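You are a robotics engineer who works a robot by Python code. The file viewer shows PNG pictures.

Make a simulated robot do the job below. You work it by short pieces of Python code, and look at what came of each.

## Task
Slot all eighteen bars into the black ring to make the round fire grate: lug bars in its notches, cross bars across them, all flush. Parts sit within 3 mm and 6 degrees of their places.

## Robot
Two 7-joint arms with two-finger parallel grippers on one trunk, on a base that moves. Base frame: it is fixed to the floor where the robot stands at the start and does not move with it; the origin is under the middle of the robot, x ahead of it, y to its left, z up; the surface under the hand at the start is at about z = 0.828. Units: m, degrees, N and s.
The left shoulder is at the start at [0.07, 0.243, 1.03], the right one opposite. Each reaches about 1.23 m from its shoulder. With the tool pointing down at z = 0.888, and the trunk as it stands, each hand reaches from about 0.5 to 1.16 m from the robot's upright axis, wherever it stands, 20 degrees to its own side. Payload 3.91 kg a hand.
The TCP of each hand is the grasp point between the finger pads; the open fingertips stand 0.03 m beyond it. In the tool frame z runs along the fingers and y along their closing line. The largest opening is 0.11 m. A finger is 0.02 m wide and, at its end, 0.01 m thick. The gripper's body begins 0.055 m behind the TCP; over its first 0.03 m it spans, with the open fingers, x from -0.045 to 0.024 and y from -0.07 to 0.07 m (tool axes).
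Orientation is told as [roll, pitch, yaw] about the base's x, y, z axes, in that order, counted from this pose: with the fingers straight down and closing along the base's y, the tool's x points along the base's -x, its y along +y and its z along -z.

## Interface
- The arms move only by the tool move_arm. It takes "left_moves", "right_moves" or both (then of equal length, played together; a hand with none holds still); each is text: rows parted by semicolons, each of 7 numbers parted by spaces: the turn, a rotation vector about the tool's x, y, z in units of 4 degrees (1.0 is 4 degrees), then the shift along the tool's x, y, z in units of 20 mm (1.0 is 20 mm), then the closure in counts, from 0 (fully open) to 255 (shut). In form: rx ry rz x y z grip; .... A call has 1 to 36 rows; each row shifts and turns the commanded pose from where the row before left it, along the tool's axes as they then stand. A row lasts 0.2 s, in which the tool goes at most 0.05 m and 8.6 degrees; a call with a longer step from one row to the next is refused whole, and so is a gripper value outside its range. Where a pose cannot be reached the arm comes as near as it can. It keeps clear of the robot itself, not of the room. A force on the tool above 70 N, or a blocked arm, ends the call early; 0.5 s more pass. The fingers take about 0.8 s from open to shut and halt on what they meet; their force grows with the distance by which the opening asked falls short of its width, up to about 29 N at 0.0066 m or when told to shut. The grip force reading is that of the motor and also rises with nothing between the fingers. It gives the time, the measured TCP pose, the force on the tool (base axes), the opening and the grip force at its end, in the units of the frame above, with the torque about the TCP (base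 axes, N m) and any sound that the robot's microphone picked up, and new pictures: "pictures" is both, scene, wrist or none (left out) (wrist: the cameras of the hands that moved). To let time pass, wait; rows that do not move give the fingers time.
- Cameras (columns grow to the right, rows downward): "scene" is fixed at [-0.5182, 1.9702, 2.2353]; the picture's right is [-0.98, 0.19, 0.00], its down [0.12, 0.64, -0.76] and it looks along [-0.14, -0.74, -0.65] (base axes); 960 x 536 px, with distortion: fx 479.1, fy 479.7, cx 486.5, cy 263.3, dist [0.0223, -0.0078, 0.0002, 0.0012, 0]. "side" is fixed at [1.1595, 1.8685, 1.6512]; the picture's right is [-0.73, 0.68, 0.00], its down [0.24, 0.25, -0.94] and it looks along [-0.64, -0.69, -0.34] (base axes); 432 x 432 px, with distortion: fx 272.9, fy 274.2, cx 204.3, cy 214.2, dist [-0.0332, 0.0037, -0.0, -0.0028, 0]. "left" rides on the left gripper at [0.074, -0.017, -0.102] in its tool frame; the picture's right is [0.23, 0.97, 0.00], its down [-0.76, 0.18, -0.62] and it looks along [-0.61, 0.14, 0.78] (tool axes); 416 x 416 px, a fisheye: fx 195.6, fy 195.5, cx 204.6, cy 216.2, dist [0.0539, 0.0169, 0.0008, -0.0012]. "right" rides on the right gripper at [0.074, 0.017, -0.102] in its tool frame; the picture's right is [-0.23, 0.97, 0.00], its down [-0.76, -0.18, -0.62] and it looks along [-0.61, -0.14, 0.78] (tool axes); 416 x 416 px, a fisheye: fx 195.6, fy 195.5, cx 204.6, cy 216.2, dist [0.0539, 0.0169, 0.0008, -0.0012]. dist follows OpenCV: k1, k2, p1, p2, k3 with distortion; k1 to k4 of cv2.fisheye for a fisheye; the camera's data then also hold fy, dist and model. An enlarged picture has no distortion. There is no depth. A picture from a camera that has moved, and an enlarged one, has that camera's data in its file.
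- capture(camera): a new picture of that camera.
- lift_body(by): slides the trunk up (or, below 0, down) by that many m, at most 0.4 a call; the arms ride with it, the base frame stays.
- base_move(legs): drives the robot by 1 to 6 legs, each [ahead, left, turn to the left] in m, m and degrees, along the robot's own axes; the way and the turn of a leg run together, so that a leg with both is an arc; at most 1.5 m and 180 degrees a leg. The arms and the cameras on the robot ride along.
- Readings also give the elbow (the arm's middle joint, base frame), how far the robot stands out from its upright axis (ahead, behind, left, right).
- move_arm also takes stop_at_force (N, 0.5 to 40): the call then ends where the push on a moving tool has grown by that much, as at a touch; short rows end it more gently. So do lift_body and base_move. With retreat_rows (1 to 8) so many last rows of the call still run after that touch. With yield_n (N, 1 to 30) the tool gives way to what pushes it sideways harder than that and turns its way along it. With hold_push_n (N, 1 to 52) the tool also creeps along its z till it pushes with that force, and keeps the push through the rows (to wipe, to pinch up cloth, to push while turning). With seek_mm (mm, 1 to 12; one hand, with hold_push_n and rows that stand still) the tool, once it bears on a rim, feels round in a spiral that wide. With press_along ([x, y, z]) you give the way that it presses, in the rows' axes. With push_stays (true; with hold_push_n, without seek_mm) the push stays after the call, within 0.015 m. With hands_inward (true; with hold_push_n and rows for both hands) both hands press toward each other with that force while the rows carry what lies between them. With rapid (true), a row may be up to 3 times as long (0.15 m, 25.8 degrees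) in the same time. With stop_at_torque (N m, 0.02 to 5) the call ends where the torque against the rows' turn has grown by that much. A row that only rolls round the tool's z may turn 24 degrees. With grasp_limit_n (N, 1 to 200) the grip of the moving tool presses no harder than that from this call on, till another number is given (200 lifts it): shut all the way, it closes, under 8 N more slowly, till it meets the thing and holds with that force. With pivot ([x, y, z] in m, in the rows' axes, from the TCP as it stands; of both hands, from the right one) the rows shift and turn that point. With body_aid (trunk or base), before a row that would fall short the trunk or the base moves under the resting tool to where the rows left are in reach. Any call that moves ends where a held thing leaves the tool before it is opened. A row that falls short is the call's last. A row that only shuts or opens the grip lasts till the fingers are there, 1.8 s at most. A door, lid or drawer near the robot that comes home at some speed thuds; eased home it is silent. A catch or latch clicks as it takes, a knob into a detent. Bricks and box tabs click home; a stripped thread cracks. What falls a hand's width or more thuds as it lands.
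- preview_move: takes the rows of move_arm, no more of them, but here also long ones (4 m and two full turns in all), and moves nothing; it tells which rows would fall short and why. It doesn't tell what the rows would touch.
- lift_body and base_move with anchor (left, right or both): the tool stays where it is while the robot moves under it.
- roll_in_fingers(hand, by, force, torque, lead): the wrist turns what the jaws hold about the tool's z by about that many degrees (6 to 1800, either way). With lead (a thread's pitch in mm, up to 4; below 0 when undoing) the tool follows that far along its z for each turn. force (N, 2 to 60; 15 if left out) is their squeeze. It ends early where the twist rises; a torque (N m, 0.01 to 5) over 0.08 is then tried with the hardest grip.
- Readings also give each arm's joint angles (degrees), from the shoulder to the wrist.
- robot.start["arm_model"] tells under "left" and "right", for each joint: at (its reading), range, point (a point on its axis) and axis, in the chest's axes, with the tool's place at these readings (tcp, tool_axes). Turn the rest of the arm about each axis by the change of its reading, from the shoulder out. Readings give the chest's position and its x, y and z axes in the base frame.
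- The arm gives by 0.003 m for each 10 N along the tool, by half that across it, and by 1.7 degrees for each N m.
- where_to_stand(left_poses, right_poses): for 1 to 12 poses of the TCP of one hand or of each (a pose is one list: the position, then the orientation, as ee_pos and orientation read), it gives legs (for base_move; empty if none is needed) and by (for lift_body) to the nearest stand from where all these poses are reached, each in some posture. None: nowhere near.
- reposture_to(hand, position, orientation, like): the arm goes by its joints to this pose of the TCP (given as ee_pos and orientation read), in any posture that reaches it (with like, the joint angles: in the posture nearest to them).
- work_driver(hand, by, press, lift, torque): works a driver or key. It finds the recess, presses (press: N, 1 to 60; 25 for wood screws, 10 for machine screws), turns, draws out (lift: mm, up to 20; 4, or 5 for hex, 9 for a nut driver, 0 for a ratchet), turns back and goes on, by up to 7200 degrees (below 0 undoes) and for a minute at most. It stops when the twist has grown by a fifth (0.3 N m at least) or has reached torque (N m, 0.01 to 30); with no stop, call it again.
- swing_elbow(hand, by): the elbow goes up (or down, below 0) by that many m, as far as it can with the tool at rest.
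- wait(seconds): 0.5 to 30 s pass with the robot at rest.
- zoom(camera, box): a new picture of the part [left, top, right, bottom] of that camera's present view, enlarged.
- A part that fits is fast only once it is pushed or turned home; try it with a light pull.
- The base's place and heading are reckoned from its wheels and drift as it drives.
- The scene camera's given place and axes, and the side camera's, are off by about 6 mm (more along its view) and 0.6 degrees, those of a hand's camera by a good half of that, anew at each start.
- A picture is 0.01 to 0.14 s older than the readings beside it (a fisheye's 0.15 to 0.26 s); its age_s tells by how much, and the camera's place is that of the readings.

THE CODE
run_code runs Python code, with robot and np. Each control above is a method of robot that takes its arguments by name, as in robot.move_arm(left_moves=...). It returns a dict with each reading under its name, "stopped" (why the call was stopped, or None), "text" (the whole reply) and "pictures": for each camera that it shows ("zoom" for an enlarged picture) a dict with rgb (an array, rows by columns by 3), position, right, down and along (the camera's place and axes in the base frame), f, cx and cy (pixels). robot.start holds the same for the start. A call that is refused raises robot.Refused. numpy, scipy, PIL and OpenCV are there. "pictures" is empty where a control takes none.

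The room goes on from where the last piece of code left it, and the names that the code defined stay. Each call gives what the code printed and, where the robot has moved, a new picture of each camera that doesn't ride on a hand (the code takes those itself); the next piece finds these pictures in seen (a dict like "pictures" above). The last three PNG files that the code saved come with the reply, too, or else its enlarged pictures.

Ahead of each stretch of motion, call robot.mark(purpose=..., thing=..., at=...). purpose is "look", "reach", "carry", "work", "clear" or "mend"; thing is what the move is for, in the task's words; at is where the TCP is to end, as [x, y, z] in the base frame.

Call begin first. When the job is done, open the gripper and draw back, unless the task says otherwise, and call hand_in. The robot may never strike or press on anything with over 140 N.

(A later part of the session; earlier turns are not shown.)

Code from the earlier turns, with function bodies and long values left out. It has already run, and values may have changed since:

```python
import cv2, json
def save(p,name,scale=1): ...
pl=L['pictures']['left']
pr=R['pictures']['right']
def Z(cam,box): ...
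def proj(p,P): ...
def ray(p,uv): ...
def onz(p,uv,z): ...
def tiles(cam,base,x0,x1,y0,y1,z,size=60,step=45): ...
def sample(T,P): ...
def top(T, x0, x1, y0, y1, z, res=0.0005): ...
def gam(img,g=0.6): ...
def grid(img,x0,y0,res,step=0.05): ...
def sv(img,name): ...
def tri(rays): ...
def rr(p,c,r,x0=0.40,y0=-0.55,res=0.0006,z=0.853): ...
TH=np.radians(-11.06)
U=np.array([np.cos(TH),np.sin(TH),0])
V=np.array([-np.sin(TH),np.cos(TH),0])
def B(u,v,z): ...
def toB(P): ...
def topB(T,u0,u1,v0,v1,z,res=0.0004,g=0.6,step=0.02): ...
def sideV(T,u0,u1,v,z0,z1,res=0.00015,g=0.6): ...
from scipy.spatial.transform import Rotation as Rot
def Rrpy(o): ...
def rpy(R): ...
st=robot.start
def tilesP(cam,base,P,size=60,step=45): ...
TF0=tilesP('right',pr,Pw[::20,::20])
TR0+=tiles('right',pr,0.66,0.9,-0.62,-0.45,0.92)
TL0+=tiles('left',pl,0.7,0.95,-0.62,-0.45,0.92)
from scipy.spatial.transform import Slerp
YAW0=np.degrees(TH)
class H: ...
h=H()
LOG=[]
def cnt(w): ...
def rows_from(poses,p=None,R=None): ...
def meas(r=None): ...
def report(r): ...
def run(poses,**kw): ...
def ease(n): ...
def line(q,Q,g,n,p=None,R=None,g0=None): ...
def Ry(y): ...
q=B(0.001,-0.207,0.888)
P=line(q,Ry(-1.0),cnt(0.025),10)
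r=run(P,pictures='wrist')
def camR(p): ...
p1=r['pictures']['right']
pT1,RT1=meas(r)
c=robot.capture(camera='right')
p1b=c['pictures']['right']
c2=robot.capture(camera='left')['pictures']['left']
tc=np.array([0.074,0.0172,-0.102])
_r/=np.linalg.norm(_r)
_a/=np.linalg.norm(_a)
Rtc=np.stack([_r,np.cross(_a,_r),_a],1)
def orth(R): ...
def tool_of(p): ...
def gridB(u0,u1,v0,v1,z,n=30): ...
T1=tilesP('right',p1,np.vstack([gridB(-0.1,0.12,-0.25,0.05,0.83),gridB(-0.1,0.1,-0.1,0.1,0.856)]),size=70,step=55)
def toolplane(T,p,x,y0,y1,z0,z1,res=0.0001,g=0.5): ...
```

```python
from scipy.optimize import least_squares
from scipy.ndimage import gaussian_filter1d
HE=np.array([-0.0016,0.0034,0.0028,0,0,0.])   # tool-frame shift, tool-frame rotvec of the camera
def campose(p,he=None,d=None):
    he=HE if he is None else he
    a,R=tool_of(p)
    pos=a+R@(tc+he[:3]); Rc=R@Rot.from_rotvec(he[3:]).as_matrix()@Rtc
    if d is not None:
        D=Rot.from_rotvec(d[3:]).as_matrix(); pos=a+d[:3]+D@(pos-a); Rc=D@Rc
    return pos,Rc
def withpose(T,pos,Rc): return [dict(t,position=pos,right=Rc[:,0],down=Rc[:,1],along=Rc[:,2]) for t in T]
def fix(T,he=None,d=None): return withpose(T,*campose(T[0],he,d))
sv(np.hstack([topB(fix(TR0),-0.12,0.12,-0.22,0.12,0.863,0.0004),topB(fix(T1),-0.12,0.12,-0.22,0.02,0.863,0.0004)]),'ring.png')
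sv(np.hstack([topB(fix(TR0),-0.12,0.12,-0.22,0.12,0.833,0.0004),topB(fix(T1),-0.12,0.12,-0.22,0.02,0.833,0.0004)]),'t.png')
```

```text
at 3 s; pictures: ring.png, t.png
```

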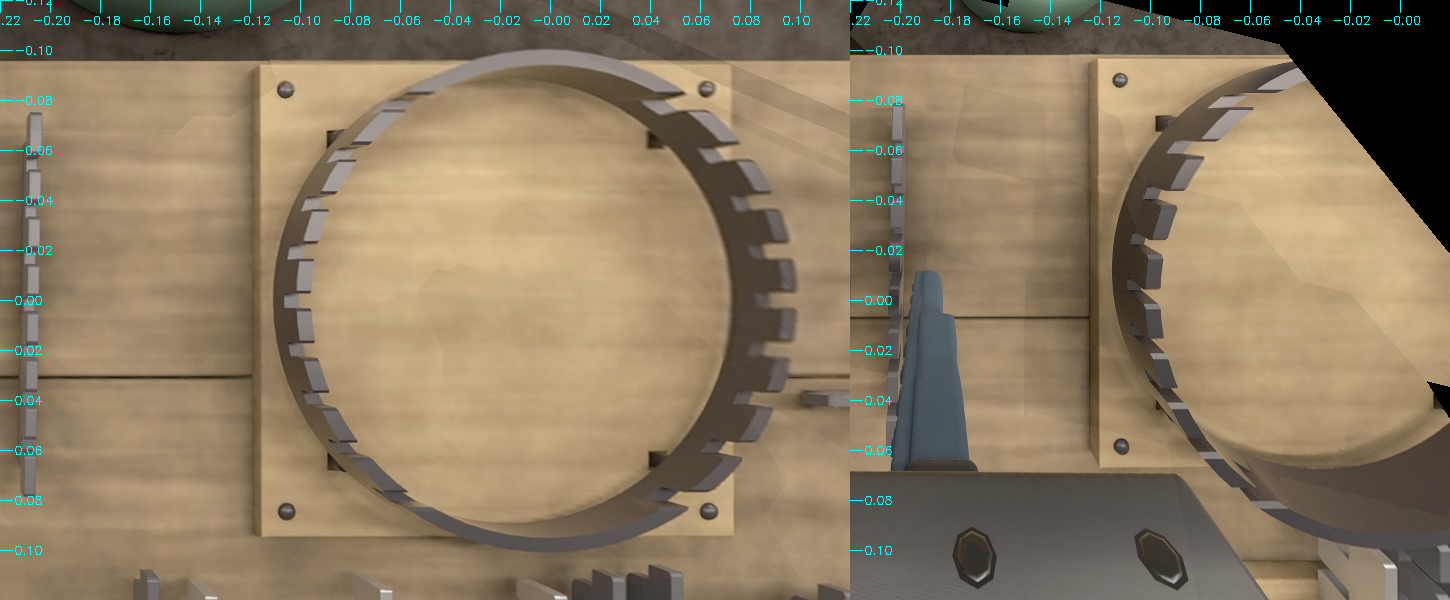

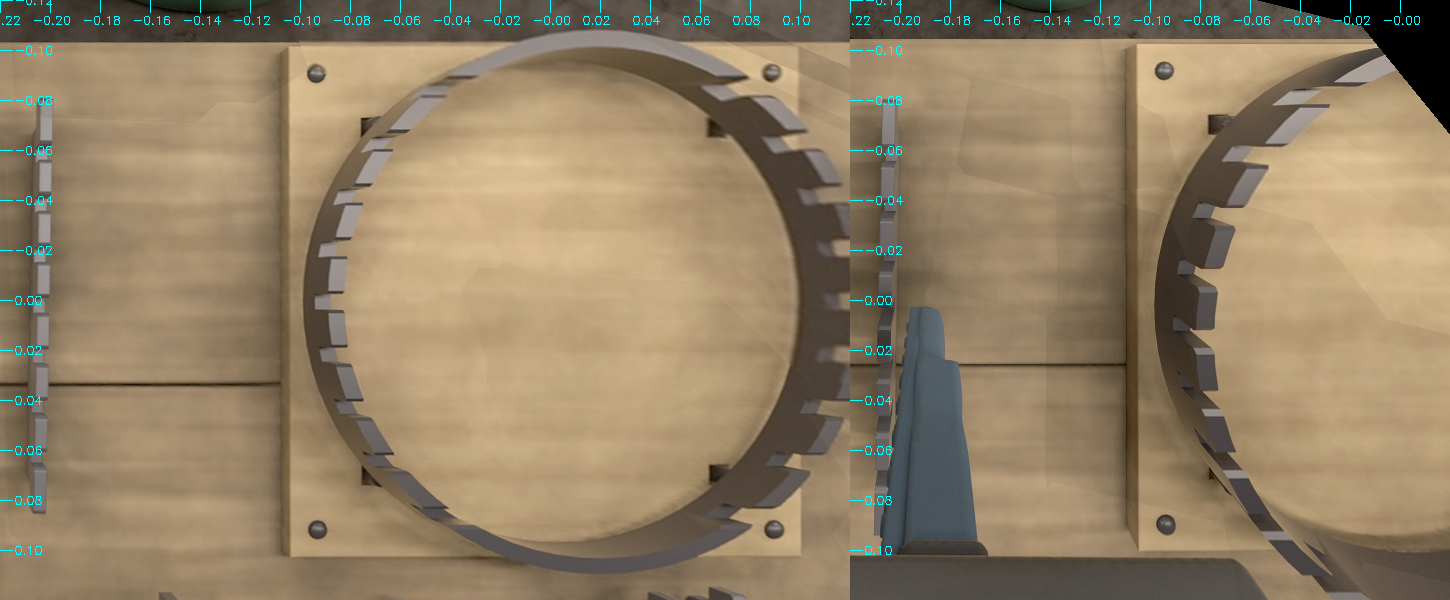

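```python
def boxhit(o,D,lo,hi):
    # o(3), D(N,3) segment o->o+D
    with np.errstate(divide='ignore',invalid='ignore'):
        t1=(np.array(lo)-o)/D;t2=(np.array(hi)-o)/D
    tn=np.minimum(t1,t2).max(1);tf=np.maximum(t1,t2).min(1)
    return (tf>tn)&(tn<0.985)&(tf>0)
def handmask(view,P,m=0.002):
    a,R=tool_of(view['T'][0]); o=tc+HE[:3]; D=(P-a)@R-o; w=view['w']/2
    hit=boxhit(o,D,[-0.06,-0.08,-0.2],[0.029,0.08,-0.052])
    for s in (1,-1):
        ys=sorted([s*(w-m*0.3),s*(w+0.011+m)]); hit|=boxhit(o,D,[-0.011-m,ys[0],-0.06],[0.011+m,ys[1],0.031+m])
        ys=sorted([s*(w-m*0.3),s*(w+0.016+m)]); hit|=boxhit(o,D,[-0.011-m,ys[0],-0.06],[0.011+m,ys[1],0.003])
    if view.get('bar'):
        L=view['bar']/2+0.004; hit|=boxhit(o,D,[-L,-0.004,0.012],[L,0.004,0.05])
    return ~hit
def rawsample(T,P):
    best=np.full(P.shape[:2],-1e9); img=np.full(P.shape[:2]+(3,),np.nan,np.float32)
    for p in T:
        c=P[:,P.shape[1]//2]; uv=proj(p,P).astype(np.float32); H,W=p['rgb'].shape[:2]
        m=np.minimum(np.minimum(uv[...,0],W-1-uv[...,0]),np.minimum(uv[...,1],H-1-uv[...,1])).min(1)
        m[((c-p['position'])@p['along'])<=0]=-1
        m=np.where(m>0,np.minimum(m,20)+p['f']/100,-1)
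        ok=(m>0)&(m>best[:,0])
        if not ok.any(): continue
        im=cv2.remap(np.ascontiguousarray(p['rgb']).astype(np.float32),uv[ok][...,0],uv[ok][...,1],cv2.INTER_LINEAR)
        img[ok]=im;best[ok]=m[ok][:,None]
    return img
def findedges(T,P,Tn,rng=0.0015,thr=1.5,step=0.00005):
    o=T[0]['position']; D=P-o; dist=np.linalg.norm(D,axis=1); N=np.cross(Tn,D); N/=np.linalg.norm(N,axis=1)[:,None]
    s=np.arange(-rng-0.0005,rng+0.0005+1e-9,step)
    prof=np.mean([rawsample(T,P[:,None]+Tn[:,None]*t+N[:,None]*s[None,:,None]) for t in (-0.0004,0,0.0004)],0)
    prof=255*(np.maximum(prof,0)/255)**0.6
    ok=~np.isnan(prof).any((1,2)); prof=np.nan_to_num(prof)
    g=np.linalg.norm(gaussian_filter1d(prof,0.00015/step,axis=1,order=1,mode='nearest'),axis=2)*(0.0001/step)
    wgt=np.exp(-0.5*(s/(rng*0.9))**2)*(np.abs(s)<=rng)
    pk=np.zeros_like(g,bool); pk[:,1:-1]=(g[:,1:-1]>=g[:,:-2])&(g[:,1:-1]>g[:,2:])
    sc=g*wgt*pk; i=np.clip(sc.argmax(1),1,len(s)-2); n=np.arange(len(P))
    a,b,c=g[n,i-1],g[n,i],g[n,i+1]; off=s[i]+step*np.clip(0.5*(a-c)/(a-2*b+c-1e-9),-1,1)
    ok&=sc[n,i]>thr
    Q=P+N*off[:,None]; Rc=camR(T[0]); rays=(Q-o)@Rc; rays/=np.linalg.norm(rays,axis=1)[:,None]
    return ok,rays,off
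def edgeres(pos,Rc,rays,P,Tn):
    D=P-pos; N=np.cross(Tn,D); N/=np.linalg.norm(N,axis=1)[:,None]
    return ((rays@Rc.T)*N).sum(1)*np.linalg.norm(D,axis=1)
def findscrew(T,P):
    o=T[0]['position']; d=(P-o)/np.linalg.norm(P-o); e1=np.cross(d,[1,0,0.]);e1/=np.linalg.norm(e1);e2=np.cross(d,e1)
    s=np.arange(-0.007,0.007,0.0001);A,Bb=np.meshgrid(s,s)
    im=sample(T,P+A[...,None]*e1+Bb[...,None]*e2).astype(float)
    if (im.sum(2)==0).mean()>0.05: return None
    f=cv2.GaussianBlur(im[...,0]-im[...,2],(0,0),1.5); m=(f<np.percentile(f,75)*0.5).astype(np.uint8)
    n,lab,stt,cen=cv2.connectedComponentsWithStats(m)
    k=lab[70,70]
    if k==0 or not 1800<stt[k,4]<5000 or stt[k,2]>85 or stt[k,3]>85: return None
    Q=P+(s[0]+cen[k][0]*1e-4)*e1+(s[0]+cen[k][1]*1e-4)*e2; r_=(Q-o)@camR(T[0]); return r_/np.linalg.norm(r_)
G=dict(cu=0.,cv=-0.0015,yaw=0.,zt=0.863,Ro=0.1005,Ri=0.0945,hr=0.024,sh=0.091,zs=0.832)
phi=np.radians(np.arange(0,360,1.5)); _u=np.cos(phi)
def topok(R): u=_u*R; return (np.abs(u-np.clip(np.round(u/0.02),-4,4)*0.02)>0.0052)
mo,mi=topok(0.1005),topok(0.0945)
def RB(G,u,v,z):
    c,s=np.cos(G['yaw']),np.sin(G['yaw']); u=np.asarray(u,float);v=np.asarray(v,float)
    return B(G['cu']+c*u-s*v,G['cv']+s*u+c*v,z+0*u)
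def ringedges(G):
    P=[];Tn=[];kind=[];Nn=[]
    for k,(R,z,m) in enumerate([(G['Ro'],G['zt'],mo),(G['Ri'],G['zt'],mi),(G['Ro'],G['zt']-G['hr'],np.arange(len(phi))%2==0),(G['Ri'],G['zt']-G['hr'],np.arange(len(phi))%2==0)]):
        f=phi[m]; P.append(RB(G,R*np.cos(f),R*np.sin(f),z)); f=f+G['yaw']
        Tn.append(-np.sin(f)[:,None]*U+np.cos(f)[:,None]*V); Nn.append(np.cos(f)[:,None]*U+np.sin(f)[:,None]*V); kind+= [k]*m.sum()
    return np.vstack(P),np.vstack(Tn),np.array(kind),np.vstack(Nn)
def screws(G): return RB(G,np.array([-1,-1,1,1])*G['sh'],np.array([-1,1,-1,1])*G['sh'],G['zs'])
def observe(view,G,rng=0.0015,bottom=True):
    T=fix(view['T'],view.get('he'),view['d']); P,Tn,kind,Nn=ringedges(G); o=T[0]['position']
    fac=((o-P)*Nn).sum(1)/np.linalg.norm(o-P,axis=1)
    vis=(kind<2)|(bottom&(kind==2)&(fac>0.15))
    if view['cam']=='right': vis&=handmask(view,P)
    ok,rays,off=findedges(T,P,Tn,rng); ok&=vis
    view['ok']=ok;view['rays']=rays[ok]; S=screws(G)
    vs=handmask(view,S,0.004) if view['cam']=='right' else [True]*4
    view['scr']=[(i,r_) for i in range(4) if vs[i] for r_ in [findscrew(T,S[i])] if r_ is not None]
def viewres(view,G,he,d,E=None):
    pos,Rc=campose(view['T'][0],he,d); P,Tn,kind,_=E or ringedges(G); ok=view['ok']
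    res=[edgeres(pos,Rc,view['rays'],P[ok],Tn[ok])/0.0003]; S=screws(G)
    for i,r_ in view['scr']: res.append(np.cross(Rc@r_,S[i]-pos)/0.0002)
    return np.concatenate(res)
views=[dict(T=TR0,w=0.11,cam='right',d=np.zeros(6)),dict(T=T1,w=0.025,cam='right',d=np.zeros(6)),dict(T=TL0,w=0.11,cam='left',he=np.zeros(6),d=np.zeros(6))]
# finger seam tips seen in the tool plane x=0.01 with the given mount: (y,z) per finger and opening
FING=[(0.1103,-1,-0.06376,0.0292),(0.1103,1,0.05732,0.0302),(0.025,-1,-0.02056,0.0297),(0.025,1,0.01352,0.0301)]
keys=list(G)
def BA(views,G,HE,sig=(0.0003,0.0008)):
    def unpack(x): return dict(zip(keys,x[:len(keys)])),x[len(keys):len(keys)+6],x[len(keys)+6],x[len(keys)+7:].reshape(-1,6)
    def f(x):
        g,he,seam,ds=unpack(x);E=ringedges(g); res=[he[:3]/0.003,he[3:]/0.006]
        for v,d in zip(views,ds):
            r_=viewres(v,g,he if v['cam']=='right' else v['he'],d,E); res.append(np.sign(r_)*np.sqrt(np.log1p(r_**2)))
            sg=sig if v['cam']=='right' else (0.003,0.006); res+=[d[:3]/sg[0],d[3:]/sg[1]]
        for w,s,y,z in FING:
            r_=Rot.from_rotvec(he[3:]).apply(np.array([0.01,y,z])-tc); r_/=np.linalg.norm(r_)
            res.append(np.cross(r_,np.array([0.0102,s*(w/2+seam),0.03])-tc-he[:3])/np.array([0.00015,0.0004,0.00015]))
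        return np.concatenate(res)
    x0=np.r_[[G[k] for k in keys],HE,0.004,np.concatenate([v['d'] for v in views])]
    s=least_squares(f,x0,x_scale=0.001); g,he,seam,ds=unpack(s.x)
    for v,d in zip(views,ds): v['d']=d
    sd=np.sqrt(np.diag(np.linalg.inv(s.jac.T@s.jac)))
    return g,he,sd
# coarse: screws give a start for the left view
views[2]['d']=np.array([0,0,0.003,0,0,0])
for rng in (0.003,0.002,0.001,0.0008):
    for v in views: observe(v,G,rng)
    G,HE,sd=BA(views,G,HE)
    print({k:round(x,5) for k,x in G.items()},(HE[:3]*1000).round(2),np.degrees(HE[3:]).round(2))
    for v in views:
        r_=viewres(v,G,v.get('he'),v['d']); print('  ',v['ok'].sum(),len(v['scr']),np.median(np.abs(r_)).round(2)*0.3,(v['d'][:3]*1000).round(2),np.degrees(v['d'][3:]).round(2))
print((sd[:16]*1000).round(2))
```

```text
{'cu': np.float64(-0.00095), 'cv': np.float64(-0.00117), 'yaw': np.float64(-0.00048), 'zt': np.float64(0.86292), 'Ro': np.float64(0.10064), 'Ri': np.float64(0.09464), 'hr': np.float64(0.02365), 'sh': np.float64(0.09175), 'zs': np.float64(0.83123)} [-1.72  2.79  2.61] [-0.14  0.27  0.08]
   328 4 0.063 [ 0.05 -0.34 -0.15] [-0.01  0.   -0.  ]
   102 1 0.024 [-0.03  0.36  0.13] [ 0.01 -0.    0.01]
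   324 1 0.066 [-2.21 -2.    1.77] [-0.13 -0.06 -0.04]
{'cu': np.float64(-0.00091), 'cv': np.float64(-0.0011), 'yaw': np.float64(-0.00055), 'zt': np.float64(0.86284), 'Ro': np.float64(0.10067), 'Ri': np.float64(0.09468), 'hr': np.float64(0.02367), 'sh': np.float64(0.09175), 'zs': np.float64(0.83116)} [-1.72  2.8   2.61] [-0.14  0.27  0.09]
   328 4 0.063 [ 0.04 -0.35 -0.13] [-0.01  0.   -0.  ]
   103 1 0.027 [-0.02  0.37  0.11] [ 0.01 -0.    0.01]
   325 3 0.039 [-2.28 -1.94  1.75] [-0.12 -0.05 -0.01]
{'cu': np.float64(-0.00088), 'cv': np.float64(-0.00105), 'yaw': np.float64(-0.00058), 'zt': np.float64(0.86278), 'Ro': np.float64(0.10068), 'Ri': np.float64(0.0947), 'hr': np.float64(0.02369), 'sh': np.float64(0.09177), 'zs': np.float64(0.83108)} [-1.71  2.8   2.62] [-0.14  0.26  0.09]
   326 4 0.063 [ 0.04 -0.34 -0.12] [-0.01  0.   -0.  ]
   103 1 0.024 [-0.02  0.36  0.11] [ 0.01 -0.    0.01]
   325 3 0.039 [-2.27 -1.88  1.85] [-0.11 -0.05 -0.01]
{'cu': np.float64(-0.00089), 'cv': np.float64(-0.00105), 'yaw': np.float64(-0.00058), 'zt': np.float64(0.86278), 'Ro': np.float64(0.10068), 'Ri': np.float64(0.0947), 'hr': np.float64(0.02369), 'sh': np.float64(0.09177), 'zs': np.float64(0.83108)} [-1.72  2.8   2.62] [-0.14  0.26  0.09]
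   327 4 0.06 [ 0.04 -0.34 -0.13] [-0.01  0.   -0.  ]
   103 1 0.024 [-0.02  0.36  0.11] [ 0.01 -0.    0.01]
   325 3 0.042 [-2.28 -1.87  1.84] [-0.11 -0.05 -0.01]
[0.64 0.5  2.4  0.75 0.19 0.17 0.12 0.18 0.81 0.3  0.24 0.47 0.94 0.93
 2.31 0.15]
at 3 s; pictures: none, as the robot has not moved
```

```python
F1=fix(T1,None,views[1]['d']); F0=fix(TR0,None,views[0]['d']); FL=fix(TL0,np.zeros(6),views[2]['d'])
print(toB(F1[0]['position']))
def strip(T,u0,u1,v0,v1,z,res,g=0.5):  # u to the right, v upward
    return np.ascontiguousarray(np.rot90(topB(T,u0,u1,v0,v1,z,res,g,step=0)))
def ticks(im,u0,res,step=0.01):
    for y in np.arange(np.ceil(u0/step)*step,u0+im.shape[1]*res,step):
        c=int(round((y-u0)/res)); cv2.line(im,(c,0),(c,12),(0,255,255),1); cv2.putText(im,'%.2f'%y,(c-18,24),0,0.4,(0,255,255),1)
    return im
a=ticks(strip(F1,-0.09,0.09,-0.215,-0.195,0.8435,0.00012),-0.09,0.00012)
b=ticks(strip(F0,-0.09,0.09,-0.215,-0.195,0.8435,0.00012),-0.09,0.00012)
c=ticks(strip(F1,-0.09,0.09,-0.112,-0.05,0.8628,0.00012),-0.09,0.00012)
d=sideV(FL,-0.09,0.09,-0.2025,0.812,0.853,0.00012)
w=min(x.shape[1] for x in (a,b,c,d));sv(np.vstack([x[:,:w] for x in (a,b,c,d)]),'s.png')
sv(np.vstack([topB(F0,0.10,0.33,-0.24,0.23,0.8538,0.00033),topB(FL,0.10,0.33,-0.24,0.23,0.8538,0.00033)]),'t.png')
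```

```text
[-0.07226167 -0.18641044  0.98868964]
at 3 s; pictures: s.png, t.png
```

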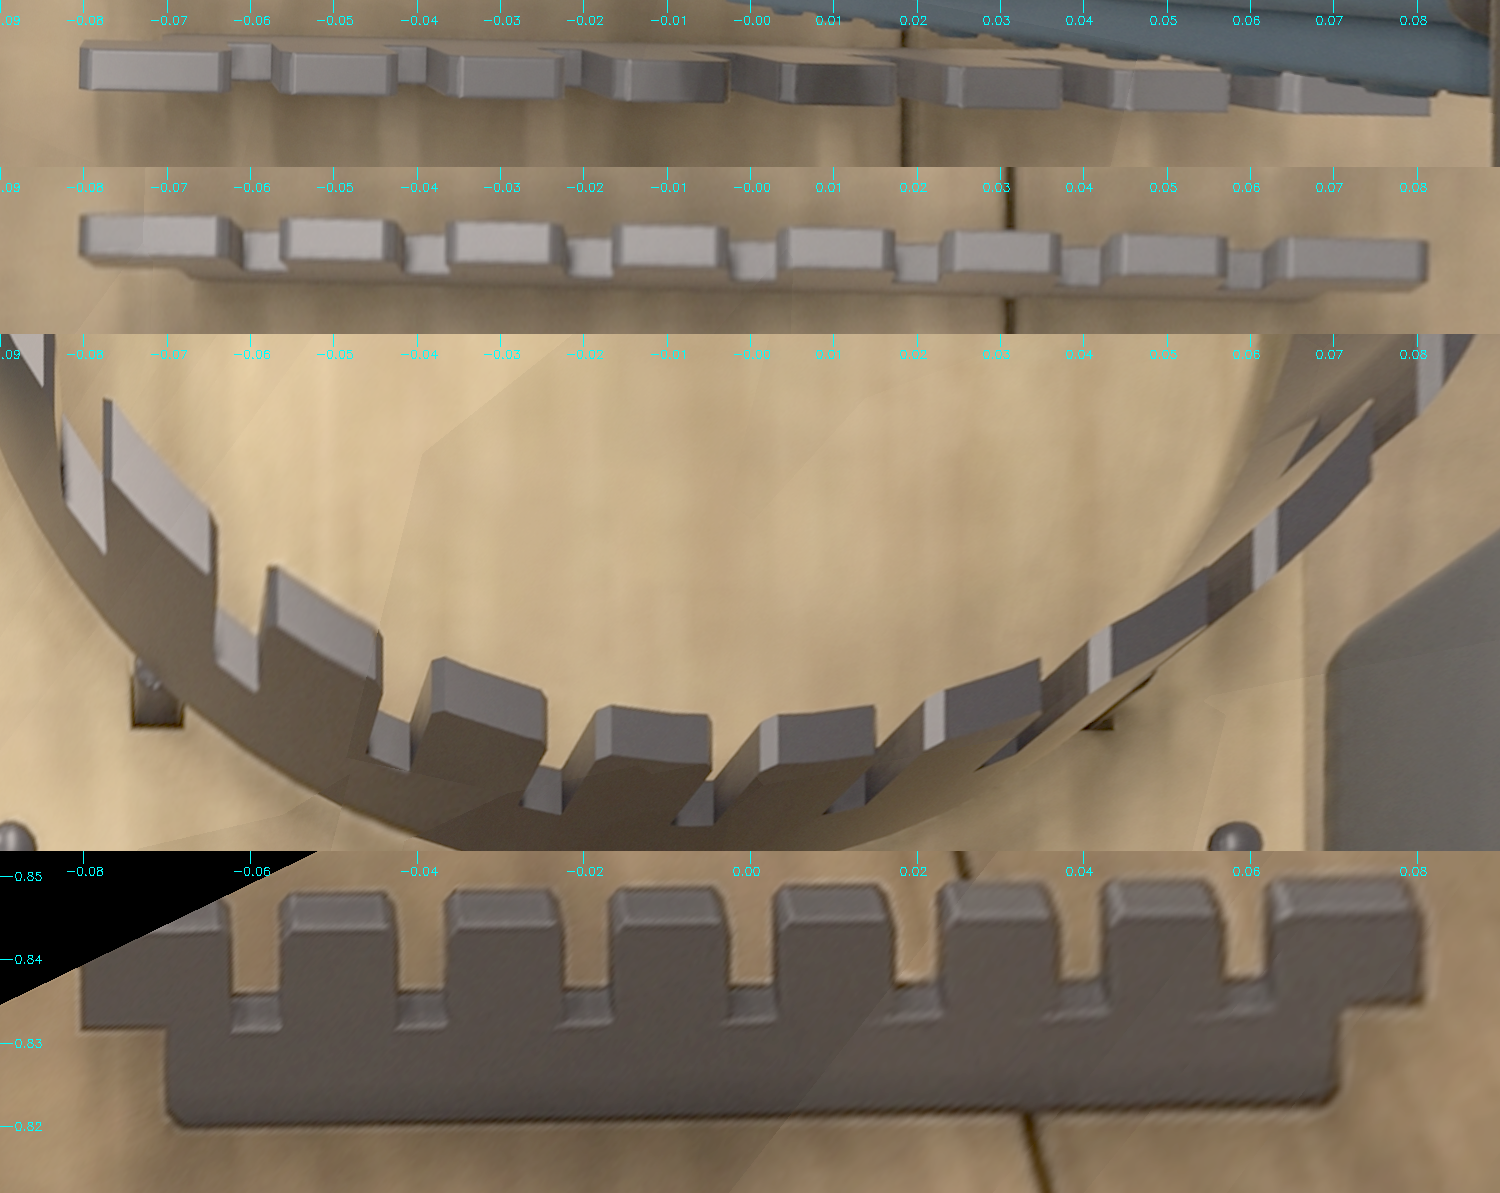

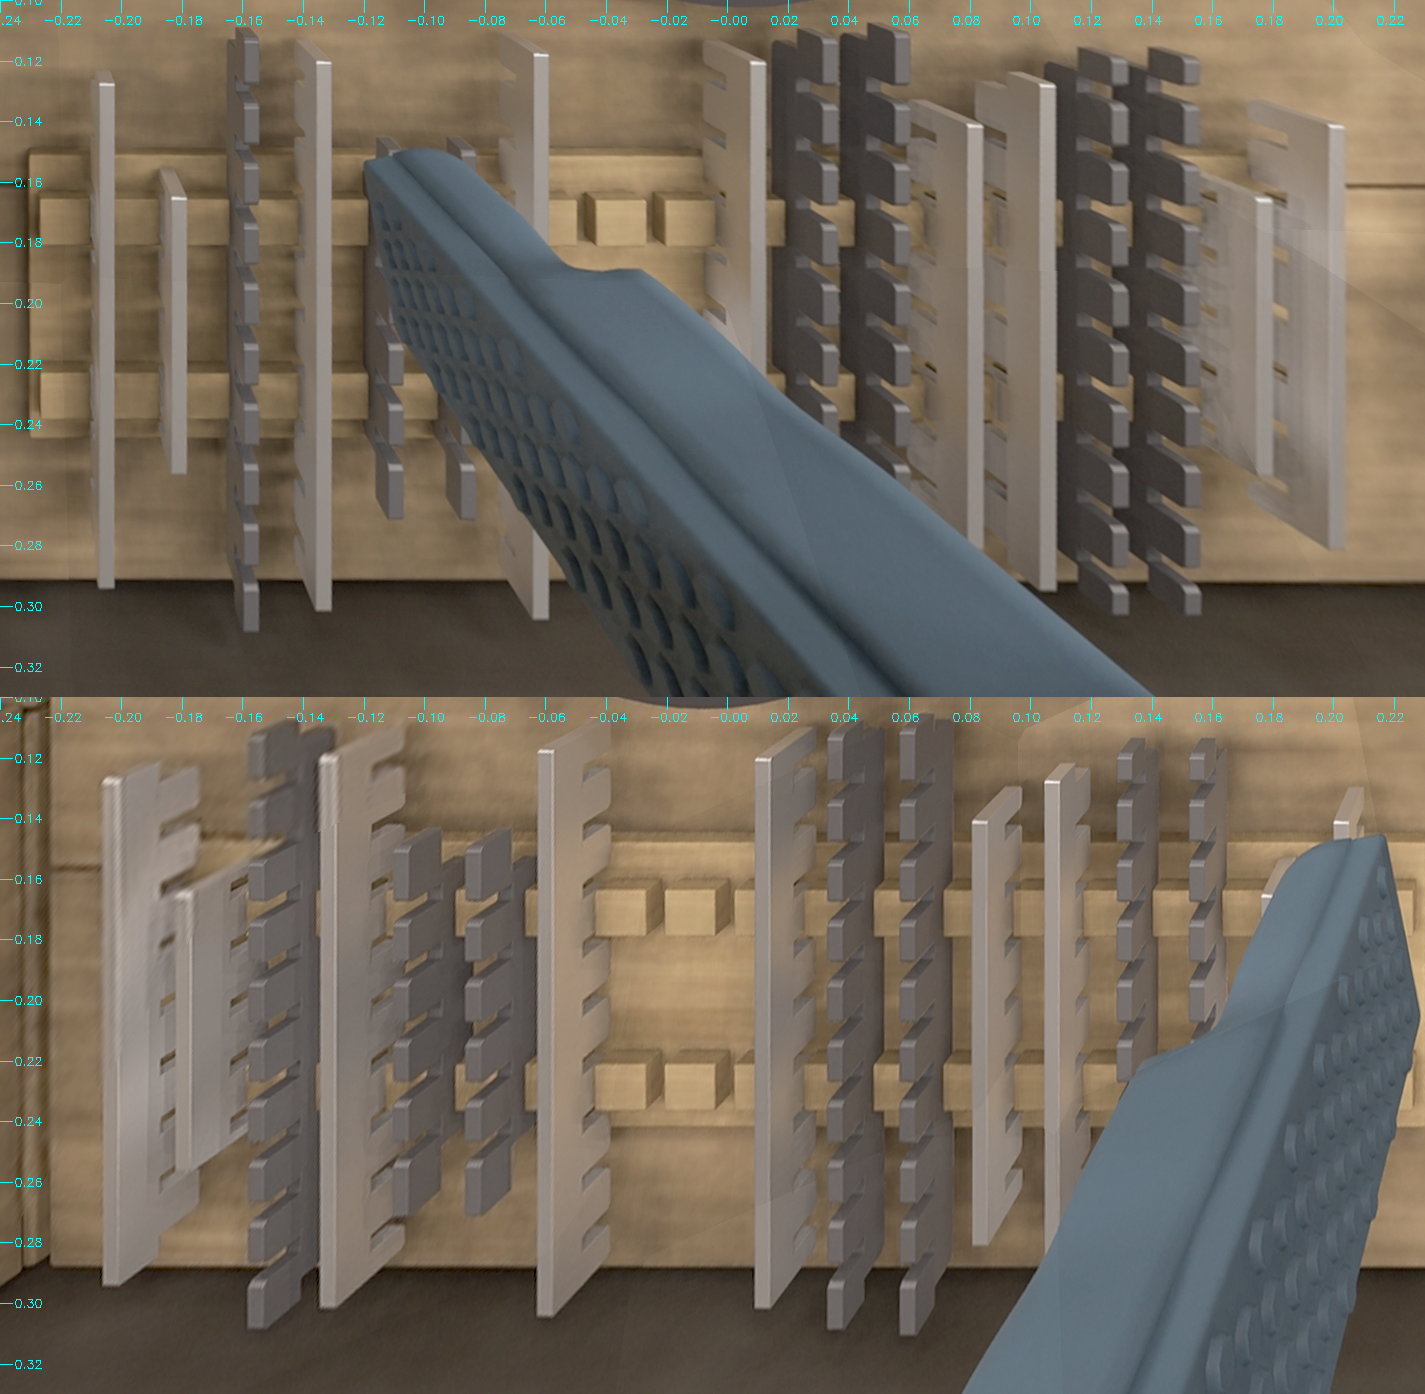

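```python
def now():
    p=robot.capture(camera='right')['pictures']['right']; h.pic=p; h.mp,h.mR=tool_of(p); return h.mp,h.mR
def report(r):
    p,R=now()
    print('t %.1f stop=%s | B %s rpy %s | err mm %s deg %s | F %s T %s | open %.4f gf %.1f'%(r['t'],r['stopped'],toB(p).round(4),(rpy(R)-[0,0,YAW0]).round(2),((toB(p)-toB(h.p))*1000).round(2),np.degrees(Rot.from_matrix(R@h.R.T).as_rotvec()).round(2),r['right_force'],r['right_ft_torque'],r['right_opening'],r['right_gripper_force']))
    known=('t','left','right','trunk','robot x','stands','chest')
    for ln in r['text'].split('\n'):
        if not ln.startswith(known) or ln.startswith(('the','th','to')): print('   >',ln)
def run(poses,**kw):
    r=robot.move_arm(right_moves=rows_from(poses),**kw)
    h.p,h.R,h.g=poses[-1][0].copy(),poses[-1][1].copy(),poses[-1][2]; h.last=r; LOG.append(r['text'])
    report(r)
    if r['stopped']: h.p,h.R=h.mp.copy(),h.mR.copy()
    return r
def L3(p): return [round(float(x),4) for x in p]
h.p,h.R=now()
q=B(0.0005,-0.2051,0.8596);Q=Ry(-1.13)
P=line(q,Q,cnt(0.016),4)
r=run(P+[(q,Q,255)])
```

```text
t 4.7 stop=None | B [-0.     -0.2042  0.8598] rpy [-0.05 -0.3  -1.34] | err mm [-0.54  0.9   0.21] deg [-0.11 -0.29 -0.21] | F [-0.8, -0.5, 1.7] T [-0.02, 0.01, 0.0] | open 0.0047 gf 29.4
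at 5 s; pictures: scene, side
```

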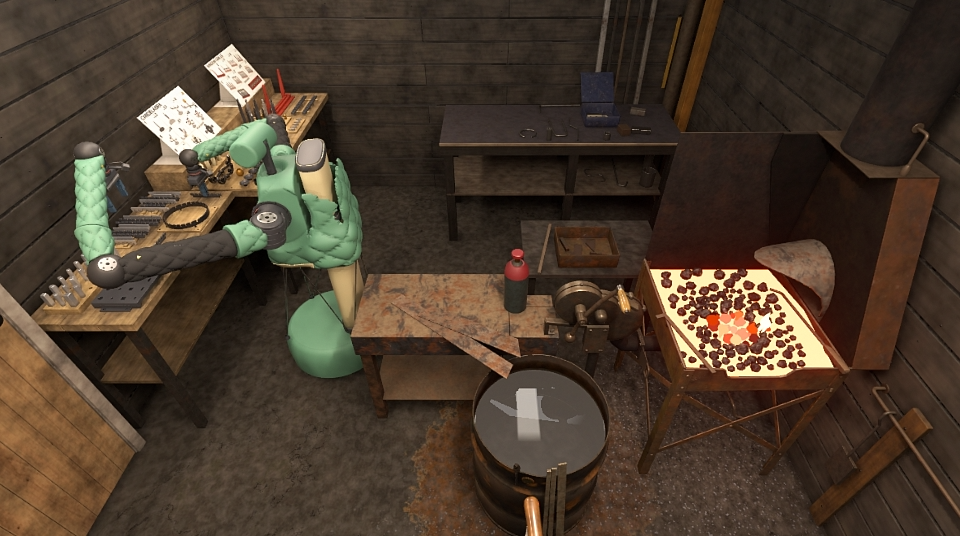

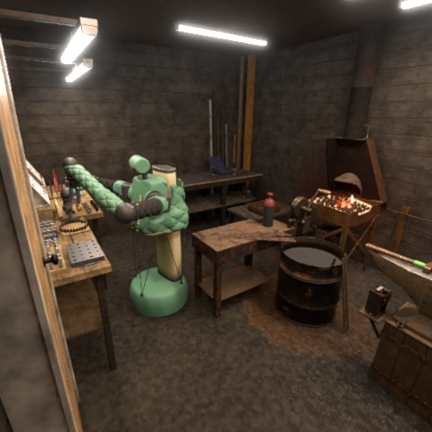

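```python
def blend(k=0.5):
    h.p=h.p+k*(h.mp-h.p); h.R=Rot.from_rotvec(k*Rot.from_matrix(h.mR@h.R.T).as_rotvec()).as_matrix()@h.R
GR=(h.mp.copy(),h.mR.copy())
blend(0.5)
def trap(t,a=0.25):
    t=np.clip(t,0,1); vm=1/(1-a)
    f=lambda t: vm*(t/2-a/(2*np.pi)*np.sin(np.pi*t/a))
    return np.where(t<a,f(t),np.where(t>1-a,1-f(1-t),vm*(t-a/2)))
def cs(t): t=np.clip(t,0,1); return 0.5-0.5*np.cos(np.pi*t)
def transfer(q,Q,zc,g,g1=None,up=4,lead=2,down=4,tail=1,vmax=0.04,gat=None):
    p,R=h.p,h.R; ang=np.degrees(Rot.from_matrix(R.T@Q).magnitude()); dist=np.linalg.norm((q-p)[:2])
    nm=int(max(np.ceil(ang/8.4/0.75),np.ceil(dist/vmax/0.75),4)); N=lead+nm+tail
    sl=Slerp([0,1],Rot.from_matrix([R,Q])); out=[]
    for i in range(1,N+1):
        s=float(trap((i-lead)/nm)); x=p+(q-p)*s
        x[2]=p[2]+(zc-p[2])*cs(i/up)+(q[2]-zc)*cs((i-(N-down))/down)
        out.append((x,sl(s).as_matrix(),g if (g1 is None or i<=(gat or lead+1)) else g1))
    return out
ZT=G['zt']
def ringpt(u,v,z): return RB(G,u,v,z)
YR=np.degrees(G['yaw'])
tilt=(Ry(-1.34).T@GR[1])   # tool relative to a level tool at the grasp
q=ringpt(-0.06,0.0005,ZT+0.028+0.016); Q=Ry(YR-90)@Rot.from_rotvec([0,Rot.from_matrix(tilt).as_rotvec()[1],0]).as_matrix()
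P=transfer(q,Q,ZT+0.045+0.016,255,up=6,lead=1)
print(len(P),robot.preview_move(right_moves=rows_from(P))['text'])
robot.mark(purpose='carry',thing='lug bar',at=L3(ringpt(-0.06,0,ZT+0.016)))
r=run(P); print(r['right_joint angles'],r['right_elbow'])
save(h.pic,'r.png',2)
```

```text
17 every row is in reach
t 8.4 stop=None | B [-6.260e-02 -7.000e-04  9.077e-01] rpy [  0.    -0.14 -89.87] | err mm [-1.71 -0.16  0.91] deg [ 0.16 -0.03  0.17] | F [-0.1, 0.1, -1.3] T [-0.03, 0.0, 0.01] | open 0.0047 gf 28.8
[101.3, 59.4, -92.2, 137.5, -81.1, 91.0, -1.1] [0.3699, -0.6874, 1.0903]
at 8 s; pictures: scene, side, r.png
```

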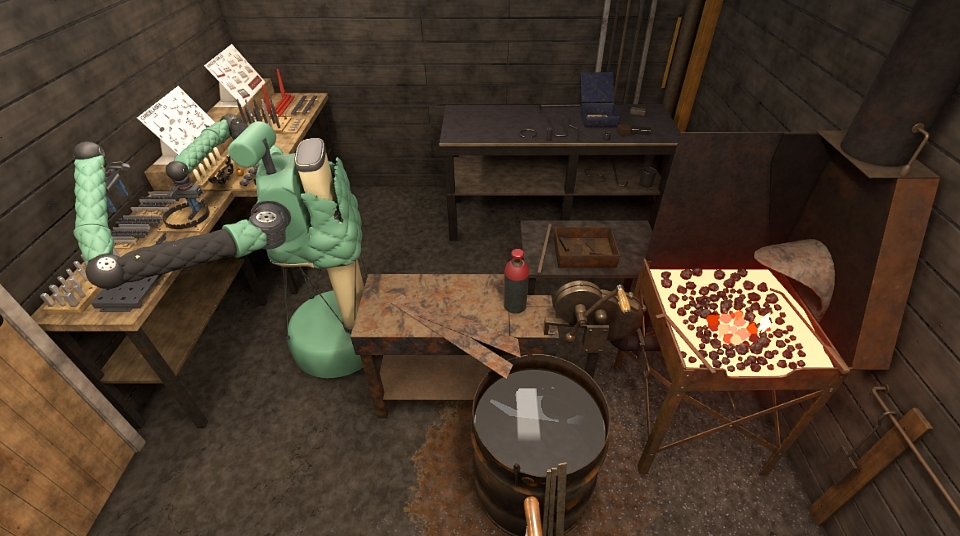

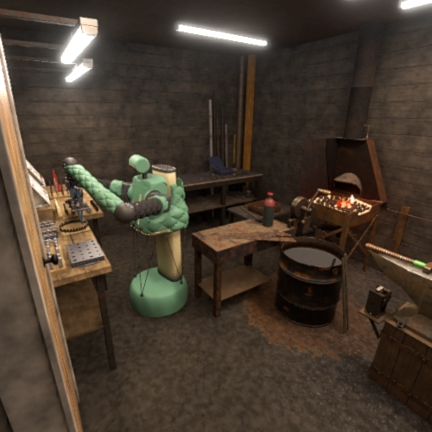

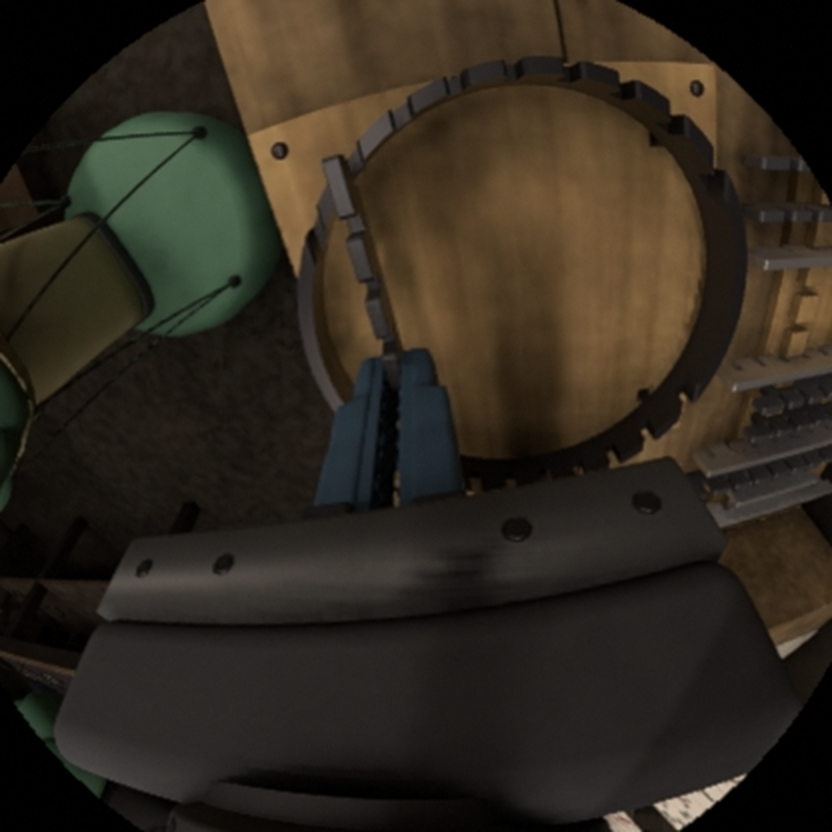

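```python
def toolpts(x0,x1,z=0.028,n=20):
    return h.mp+np.stack([np.linspace(x0,x1,n),np.zeros(n),np.full(n,z)],1)@h.mR.T
def ringview(w,bar=None,extra=None,size=70,step=56):
    P,_,kind,_=ringedges(G); v=dict(T=[h.pic],w=w,bar=bar,cam='right',d=np.zeros(6))
    P=np.vstack([P[kind<2],screws(G)]); P=P[handmask(v,P)]
    if bar: P=np.vstack([P,toolpts(0.005,bar/2+0.005,0.016),toolpts(0.005,bar/2+0.005,0.045)])
    if extra is not None: P=np.vstack([P,extra])
    v['T']=tilesP('right',h.pic,P,size,step); return v
v2=ringview(0.005,0.162); print(len(v2['T']))
views.append(v2)
def showBA():
    print({k:round(float(x),5) for k,x in G.items()},(HE[:3]*1000).round(2),np.degrees(HE[3:]).round(2))
    for v in views:
        r_=viewres(v,G,v.get('he'),v['d']); print('  ',v['ok'].sum(),len(v['scr']),(np.median(np.abs(r_))*0.3).round(3),(v['d'][:3]*1000).round(2),np.degrees(v['d'][3:]).round(2))
for rng in (0.003,0.0015,0.0008):
    observe(v2,G,rng); G,HE,sd=BA(views,G,HE)
showBA(); print((sd[:16]*1000).round(2))
def tooltop(T,x0,x1,y0,y1,z,res=0.0001,g=0.5):
    # tool x to the right, tool y downward, in the calibrated tool frame
    Tt=withpose(T,tc+HE[:3],Rot.from_rotvec(HE[3:]).as_matrix()@Rtc)
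    X,Y=np.meshgrid(np.arange(x0,x1,res),np.arange(y0,y1,res))
    im=gam(sample(Tt,np.stack([X,Y,np.full_like(X,z)],-1)),g)
    for y in (-0.0025,0.0025):
        rr_=int(round((y-y0)/res)); im[rr_,::8]=(255,0,0)
    return ticks(im,x0,res)
sv(tooltop(v2['T'],-0.01,0.11,-0.015,0.02,0.016,0.00008),'b.png')
sv(topB(fix(v2['T'],None,v2['d']),-0.12,0.12,-0.12,0.12,G['zt'],0.00025,0.5),'ring.png')
```

```text
14
{'cu': -0.00107, 'cv': 1e-05, 'yaw': 0.0001, 'zt': 0.86089, 'Ro': 0.10113, 'Ri': 0.09512, 'hr': 0.02386, 'sh': 0.09219, 'zs': 0.82901} [-1.61  2.83  2.51] [-0.11  0.27  0.02]
   327 4 0.065 [ 0.12 -0.33 -0.27] [-0.01 -0.   -0.02]
   103 1 0.049 [-0.21  0.36 -0.74] [-0.04  0.02  0.02]
   325 3 0.042 [-2.55  0.6   1.83] [-0.11 -0.05  0.02]
   191 2 0.034 [ 0.11 -0.03  0.99] [-0.02 -0.05  0.01]
[0.27 0.27 1.73 0.53 0.11 0.1  0.11 0.11 0.56 0.25 0.21 0.44 0.86 0.85
 1.62 0.15]
at 8 s; pictures: b.png, ring.png
```

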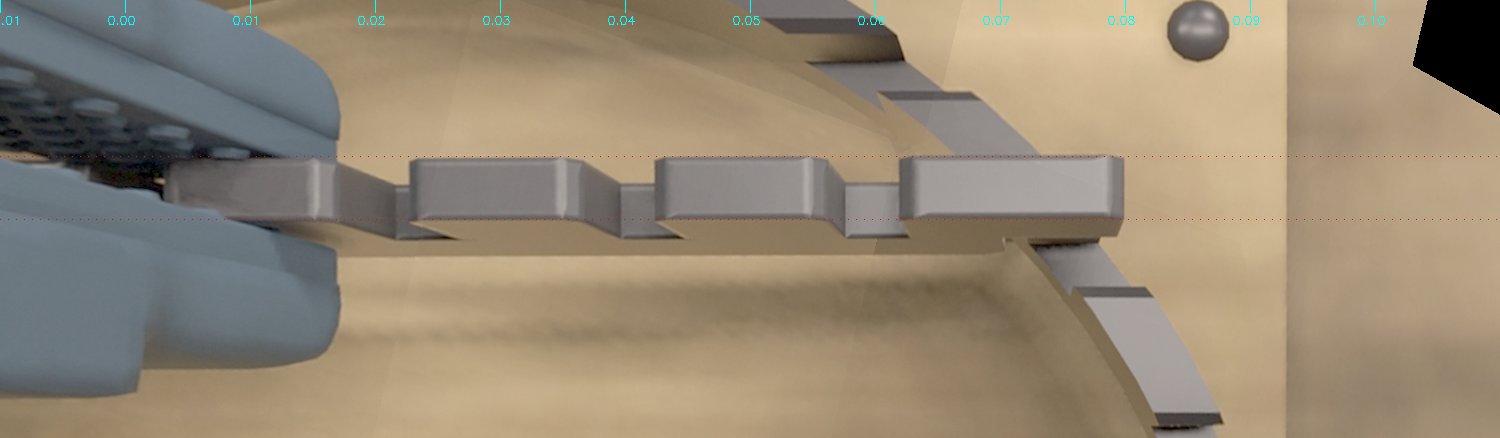

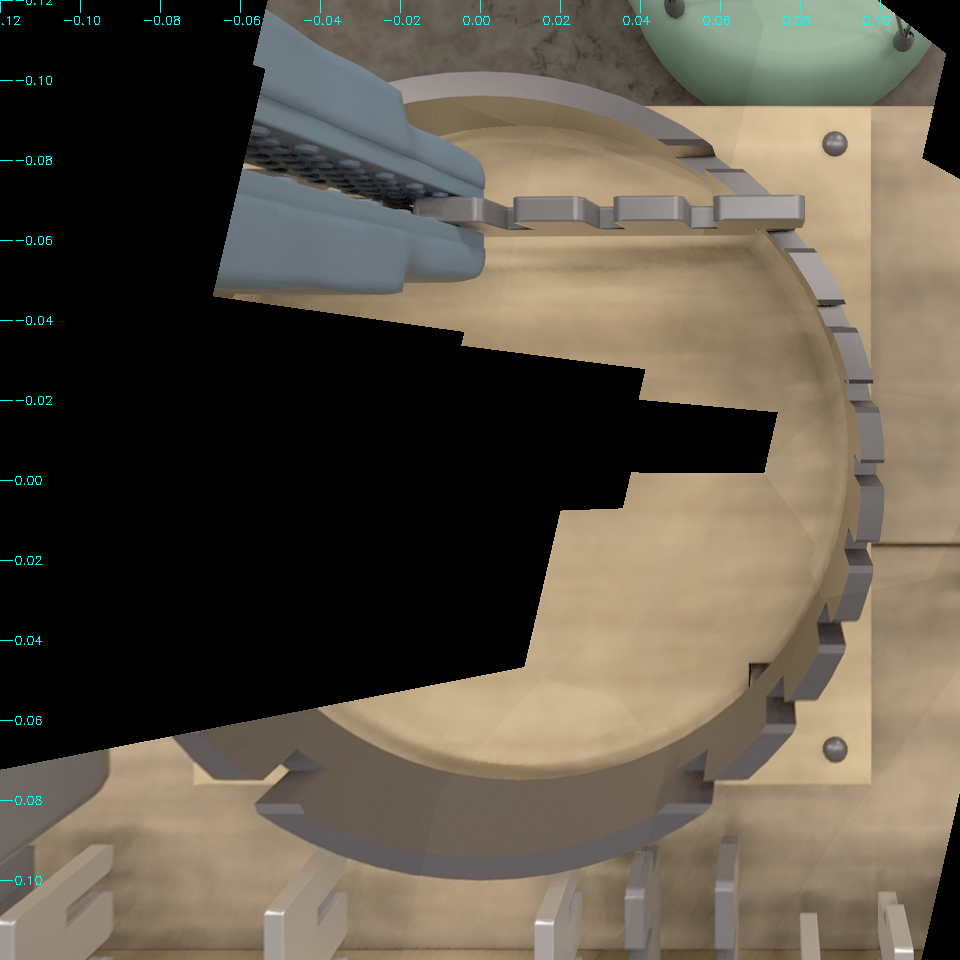

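```python
LUG={0:0.2020,1:0.1975,2:0.1858,3:0.1620,4:0.1225}
NS={0:4,1:4,2:4,3:3,4:2}
CH=0.0013;SW=0.00285
def baredges(kind,L,ns,x0=0.012,side=1):
    # bar frame: origin top centre, x along, y lateral, z down.  side: sign of the side the camera sees
    P=[];Tn=[];tag=[]
    def add(p,t,g): P.append(p);Tn.append(t);tag.append(g)
    X=(1,0,0);Y=(0,1,0)
    for x in np.arange(x0,L/2-0.003,0.002):
        k=np.round(x/0.02); d=abs(x-k*0.02) if abs(k)<=ns else 1
        if kind=='cross' or d>0.0055: add((x,-side*0.0025,0.0001),X,0)
        if kind=='lug':
            if x>0.028 and x<L/2-0.018: add((x,side*0.0025,0.0239),X,1)
        elif d>0.0055 and x>0.028: add((x,side*0.0025,0.0239),X,1)
    if kind=='lug':
        for k in range(1,ns+1):
            for y in (-0.0012,0,0.0012):
                if k*0.02<0.065: add((k*0.02+SW,y,CH),Y,2); add((k*0.02-SW,y,0.012),Y,3)
    for y in (-0.0015,-0.0005,0.0005,0.0015):
        if L/2>0.076: add((L/2,y,CH if kind=='lug' else 0.0002),Y,4)
        elif kind=='cross': add((L/2,y,0.0002),Y,4)
    return np.array(P,float),np.array(Tn,float),np.array(tag)
def barT(b): return b[:3],Rot.from_rotvec(b[3:]).as_matrix()
def fitbar(T,kind,L,ns,b0,sig=(0.003,0.0005,0.0007,0.01,0.003,0.01),rngs=(0.002,0.001,0.0005),show=None):
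    Rc=Rot.from_rotvec(HE[3:]).as_matrix()@Rtc; pos=tc+HE[:3]; Tt=withpose(T,pos,Rc)
    P,Tn,tag=baredges(kind,L,ns); b=np.array(b0,float)
    for rng in rngs:
        t,R=barT(b); ok,rays,off=findedges(Tt,t+P@R.T,Tn@R.T,rng,thr=0.8)
        def f(x):
            t,R=barT(x); r_=edgeres(pos,Rc,rays[ok],t+P[ok]@R.T,Tn[ok]@R.T)/0.00015
            return np.r_[np.sign(r_)*np.sqrt(np.log1p(r_**2)),(x-b0)/sig]
        b=least_squares(f,b,x_scale=0.001).x
    t,R=barT(b); r_=edgeres(pos,Rc,rays,t+P@R.T,Tn@R.T)
    print('bar in tool: mm',(b[:3]*1000).round(2),'deg',np.degrees(b[3:]).round(2),'res',[(int(g),int((ok&(tag==g)).sum()),round(float(np.median(r_[ok&(tag==g)]))*1000,2),round(float(np.std(r_[ok&(tag==g)]))*1000,2)) for g in np.unique(tag[ok])])
    if show:
        res=0.0001; x0,y0,z=-0.005,-0.01,b[2]
        X,Y=np.meshgrid(np.arange(x0,0.11,res),np.arange(y0,0.014,res)); im=gam(sample(Tt,np.stack([X,Y,np.full_like(X,z)],-1)),0.5)
        Pw=t+P@R.T; Pw=pos+(Pw-pos)*((z-pos[2])/(Pw[:,2]-pos[2]))[:,None]
        for p_,o_ in zip(Pw,ok): cv2.circle(im,(int(round((p_[0]-x0)/res)),int(round((p_[1]-y0)/res))),1,(0,255,0) if o_ else (255,0,0),-1)
        h.barim=ticks(im,x0,res); sv(h.barim,show)
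    return b
def prior_bar(GR,ztop):
    up=GR[1].T@np.array([0,0,-1.])   # world down in the tool frame
    return np.array([0,0,GR[0][2]-ztop,0,np.arctan2(up[0],up[2]),0])
b0=prior_bar(GR,0.8425); print(b0)
b=fitbar(v2['T'],'lug',0.162,3,b0,show='b.png')
b=fitbar(v2['T'],'lug',0.162,3,b0,sig=(0.003,0.003,0.005,0.01,0.003,0.01))
```

```text
[0.         0.         0.01730807 0.         0.0052877  0.        ]
bar in tool: mm [-1.070e+00  1.000e-02  1.677e+01] deg [ 0.21  0.25 -0.17] res [(0, 18, 0.01, 0.16), (1, 17, 0.0, 0.0), (2, 9, 0.06, 0.06), (3, 9, -0.05, 0.03), (4, 4, 0.09, 0.0)]
bar in tool: mm [-1.06  0.05 16.7 ] deg [ 0.19  0.25 -0.21] res [(0, 18, 0.01, 0.15), (1, 17, 0.0, 0.01), (2, 9, 0.06, 0.07), (3, 9, -0.04, 0.04), (4, 4, 0.06, 0.0)]
at 8 s; pictures: b.png
```

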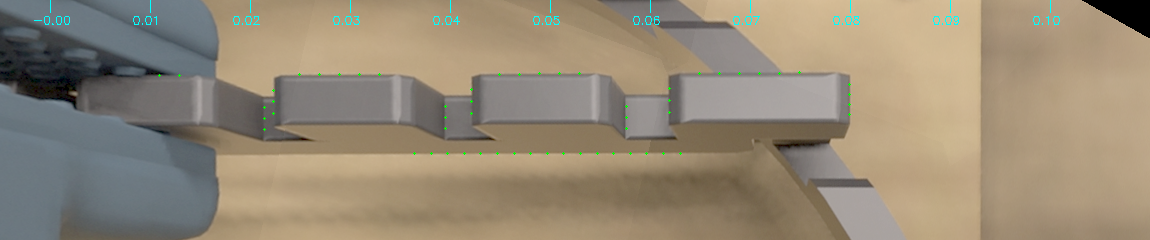

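```python
G.update(Ro=0.101,Ri=0.095,hr=0.024)
def pnp(v,rngs=(0.002,0.001,0.0006),sig=(0.002,0.002)):
    E=ringedges(G)
    for rng in rngs:
        observe(v,G,rng)
        def f(d):
            r_=viewres(v,G,None,d,E); return np.r_[np.sign(r_)*np.sqrt(np.log1p(r_**2)),d[:3]/sig[0],d[3:]/sig[1]]
        v['d']=least_squares(f,v['d'],x_scale=0.001).x
    r_=viewres(v,G,None,v['d'],E)
    print('pnp n',v['ok'].sum(),'scr',len(v['scr']),'med %.3f'%(np.median(np.abs(r_))*0.3),'d(B) mm',(np.array([v['d'][:3]@U,v['d'][:3]@V,v['d'][2]])*1000).round(2),'deg',np.degrees(v['d'][3:]).round(2))
    a,R=tool_of(v['T'][0]); return a+v['d'][:3],Rot.from_rotvec(v['d'][3:]).as_matrix()@R
ZT=G['zt'];YR=np.degrees(G['yaw'])
def goal(kind,k,dz=0):
    return (RB(G,0.02*k,0,ZT+dz),Ry(YR-90)) if kind=='lug' else (RB(G,0,0.02*k,ZT+dz),Ry(YR))
def correction(tp,tR,b,kind,k):
    t,R=barT(b); bp,bR=tp+tR@t,tR@R; gp,gR=goal(kind,k)
    e=Rot.from_matrix(gR.T@bR).as_rotvec()
    print('bar vs place: along, across, down mm',((gR.T@(bp-gp))*1000).round(2),'roll,pitch,yaw',np.degrees(e).round(2))
    # wanted tool pose with the bar home, as a change of the commanded pose
    wR=gR@R.T; wp=gp-wR@t
    return h.p+(wp-tp), wR@tR.T@h.R
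tp,tR=pnp(v2)
q,Q=correction(tp,tR,b,'lug',-3)
def descend(q,Q,g,first=0.018,over=0.0005,n2=4):
    P=line(q+[0,0,first],Q,g,3)
    for i in range(1,n2+1): P.append((q+[0,0,first-(first+over)*i/n2],Q,g))
    return P
r=run(descend(q,Q,255),stop_at_force=10)
```

```text
pnp n 191 scr 2 med 0.032 d(B) mm [ 0.15 -0.14  0.83] deg [-0.   -0.06  0.02]
bar vs place: along, across, down mm [ -1.91  -1.31 -30.93] roll,pitch,yaw [ 0.13  0.11 -0.36]
t 10.3 stop=None | B [-0.06    0.0022  0.8788] rpy [-3.000e-02 -1.300e-01 -9.035e+01] | err mm [-0.43  0.74  3.44] deg [0.31 0.1  0.04] | F [-0.4, -1.2, 4.9] T [0.04, -0.04, -0.02] | open 0.0047 gf 29.4
at 10 s; pictures: scene, side
```

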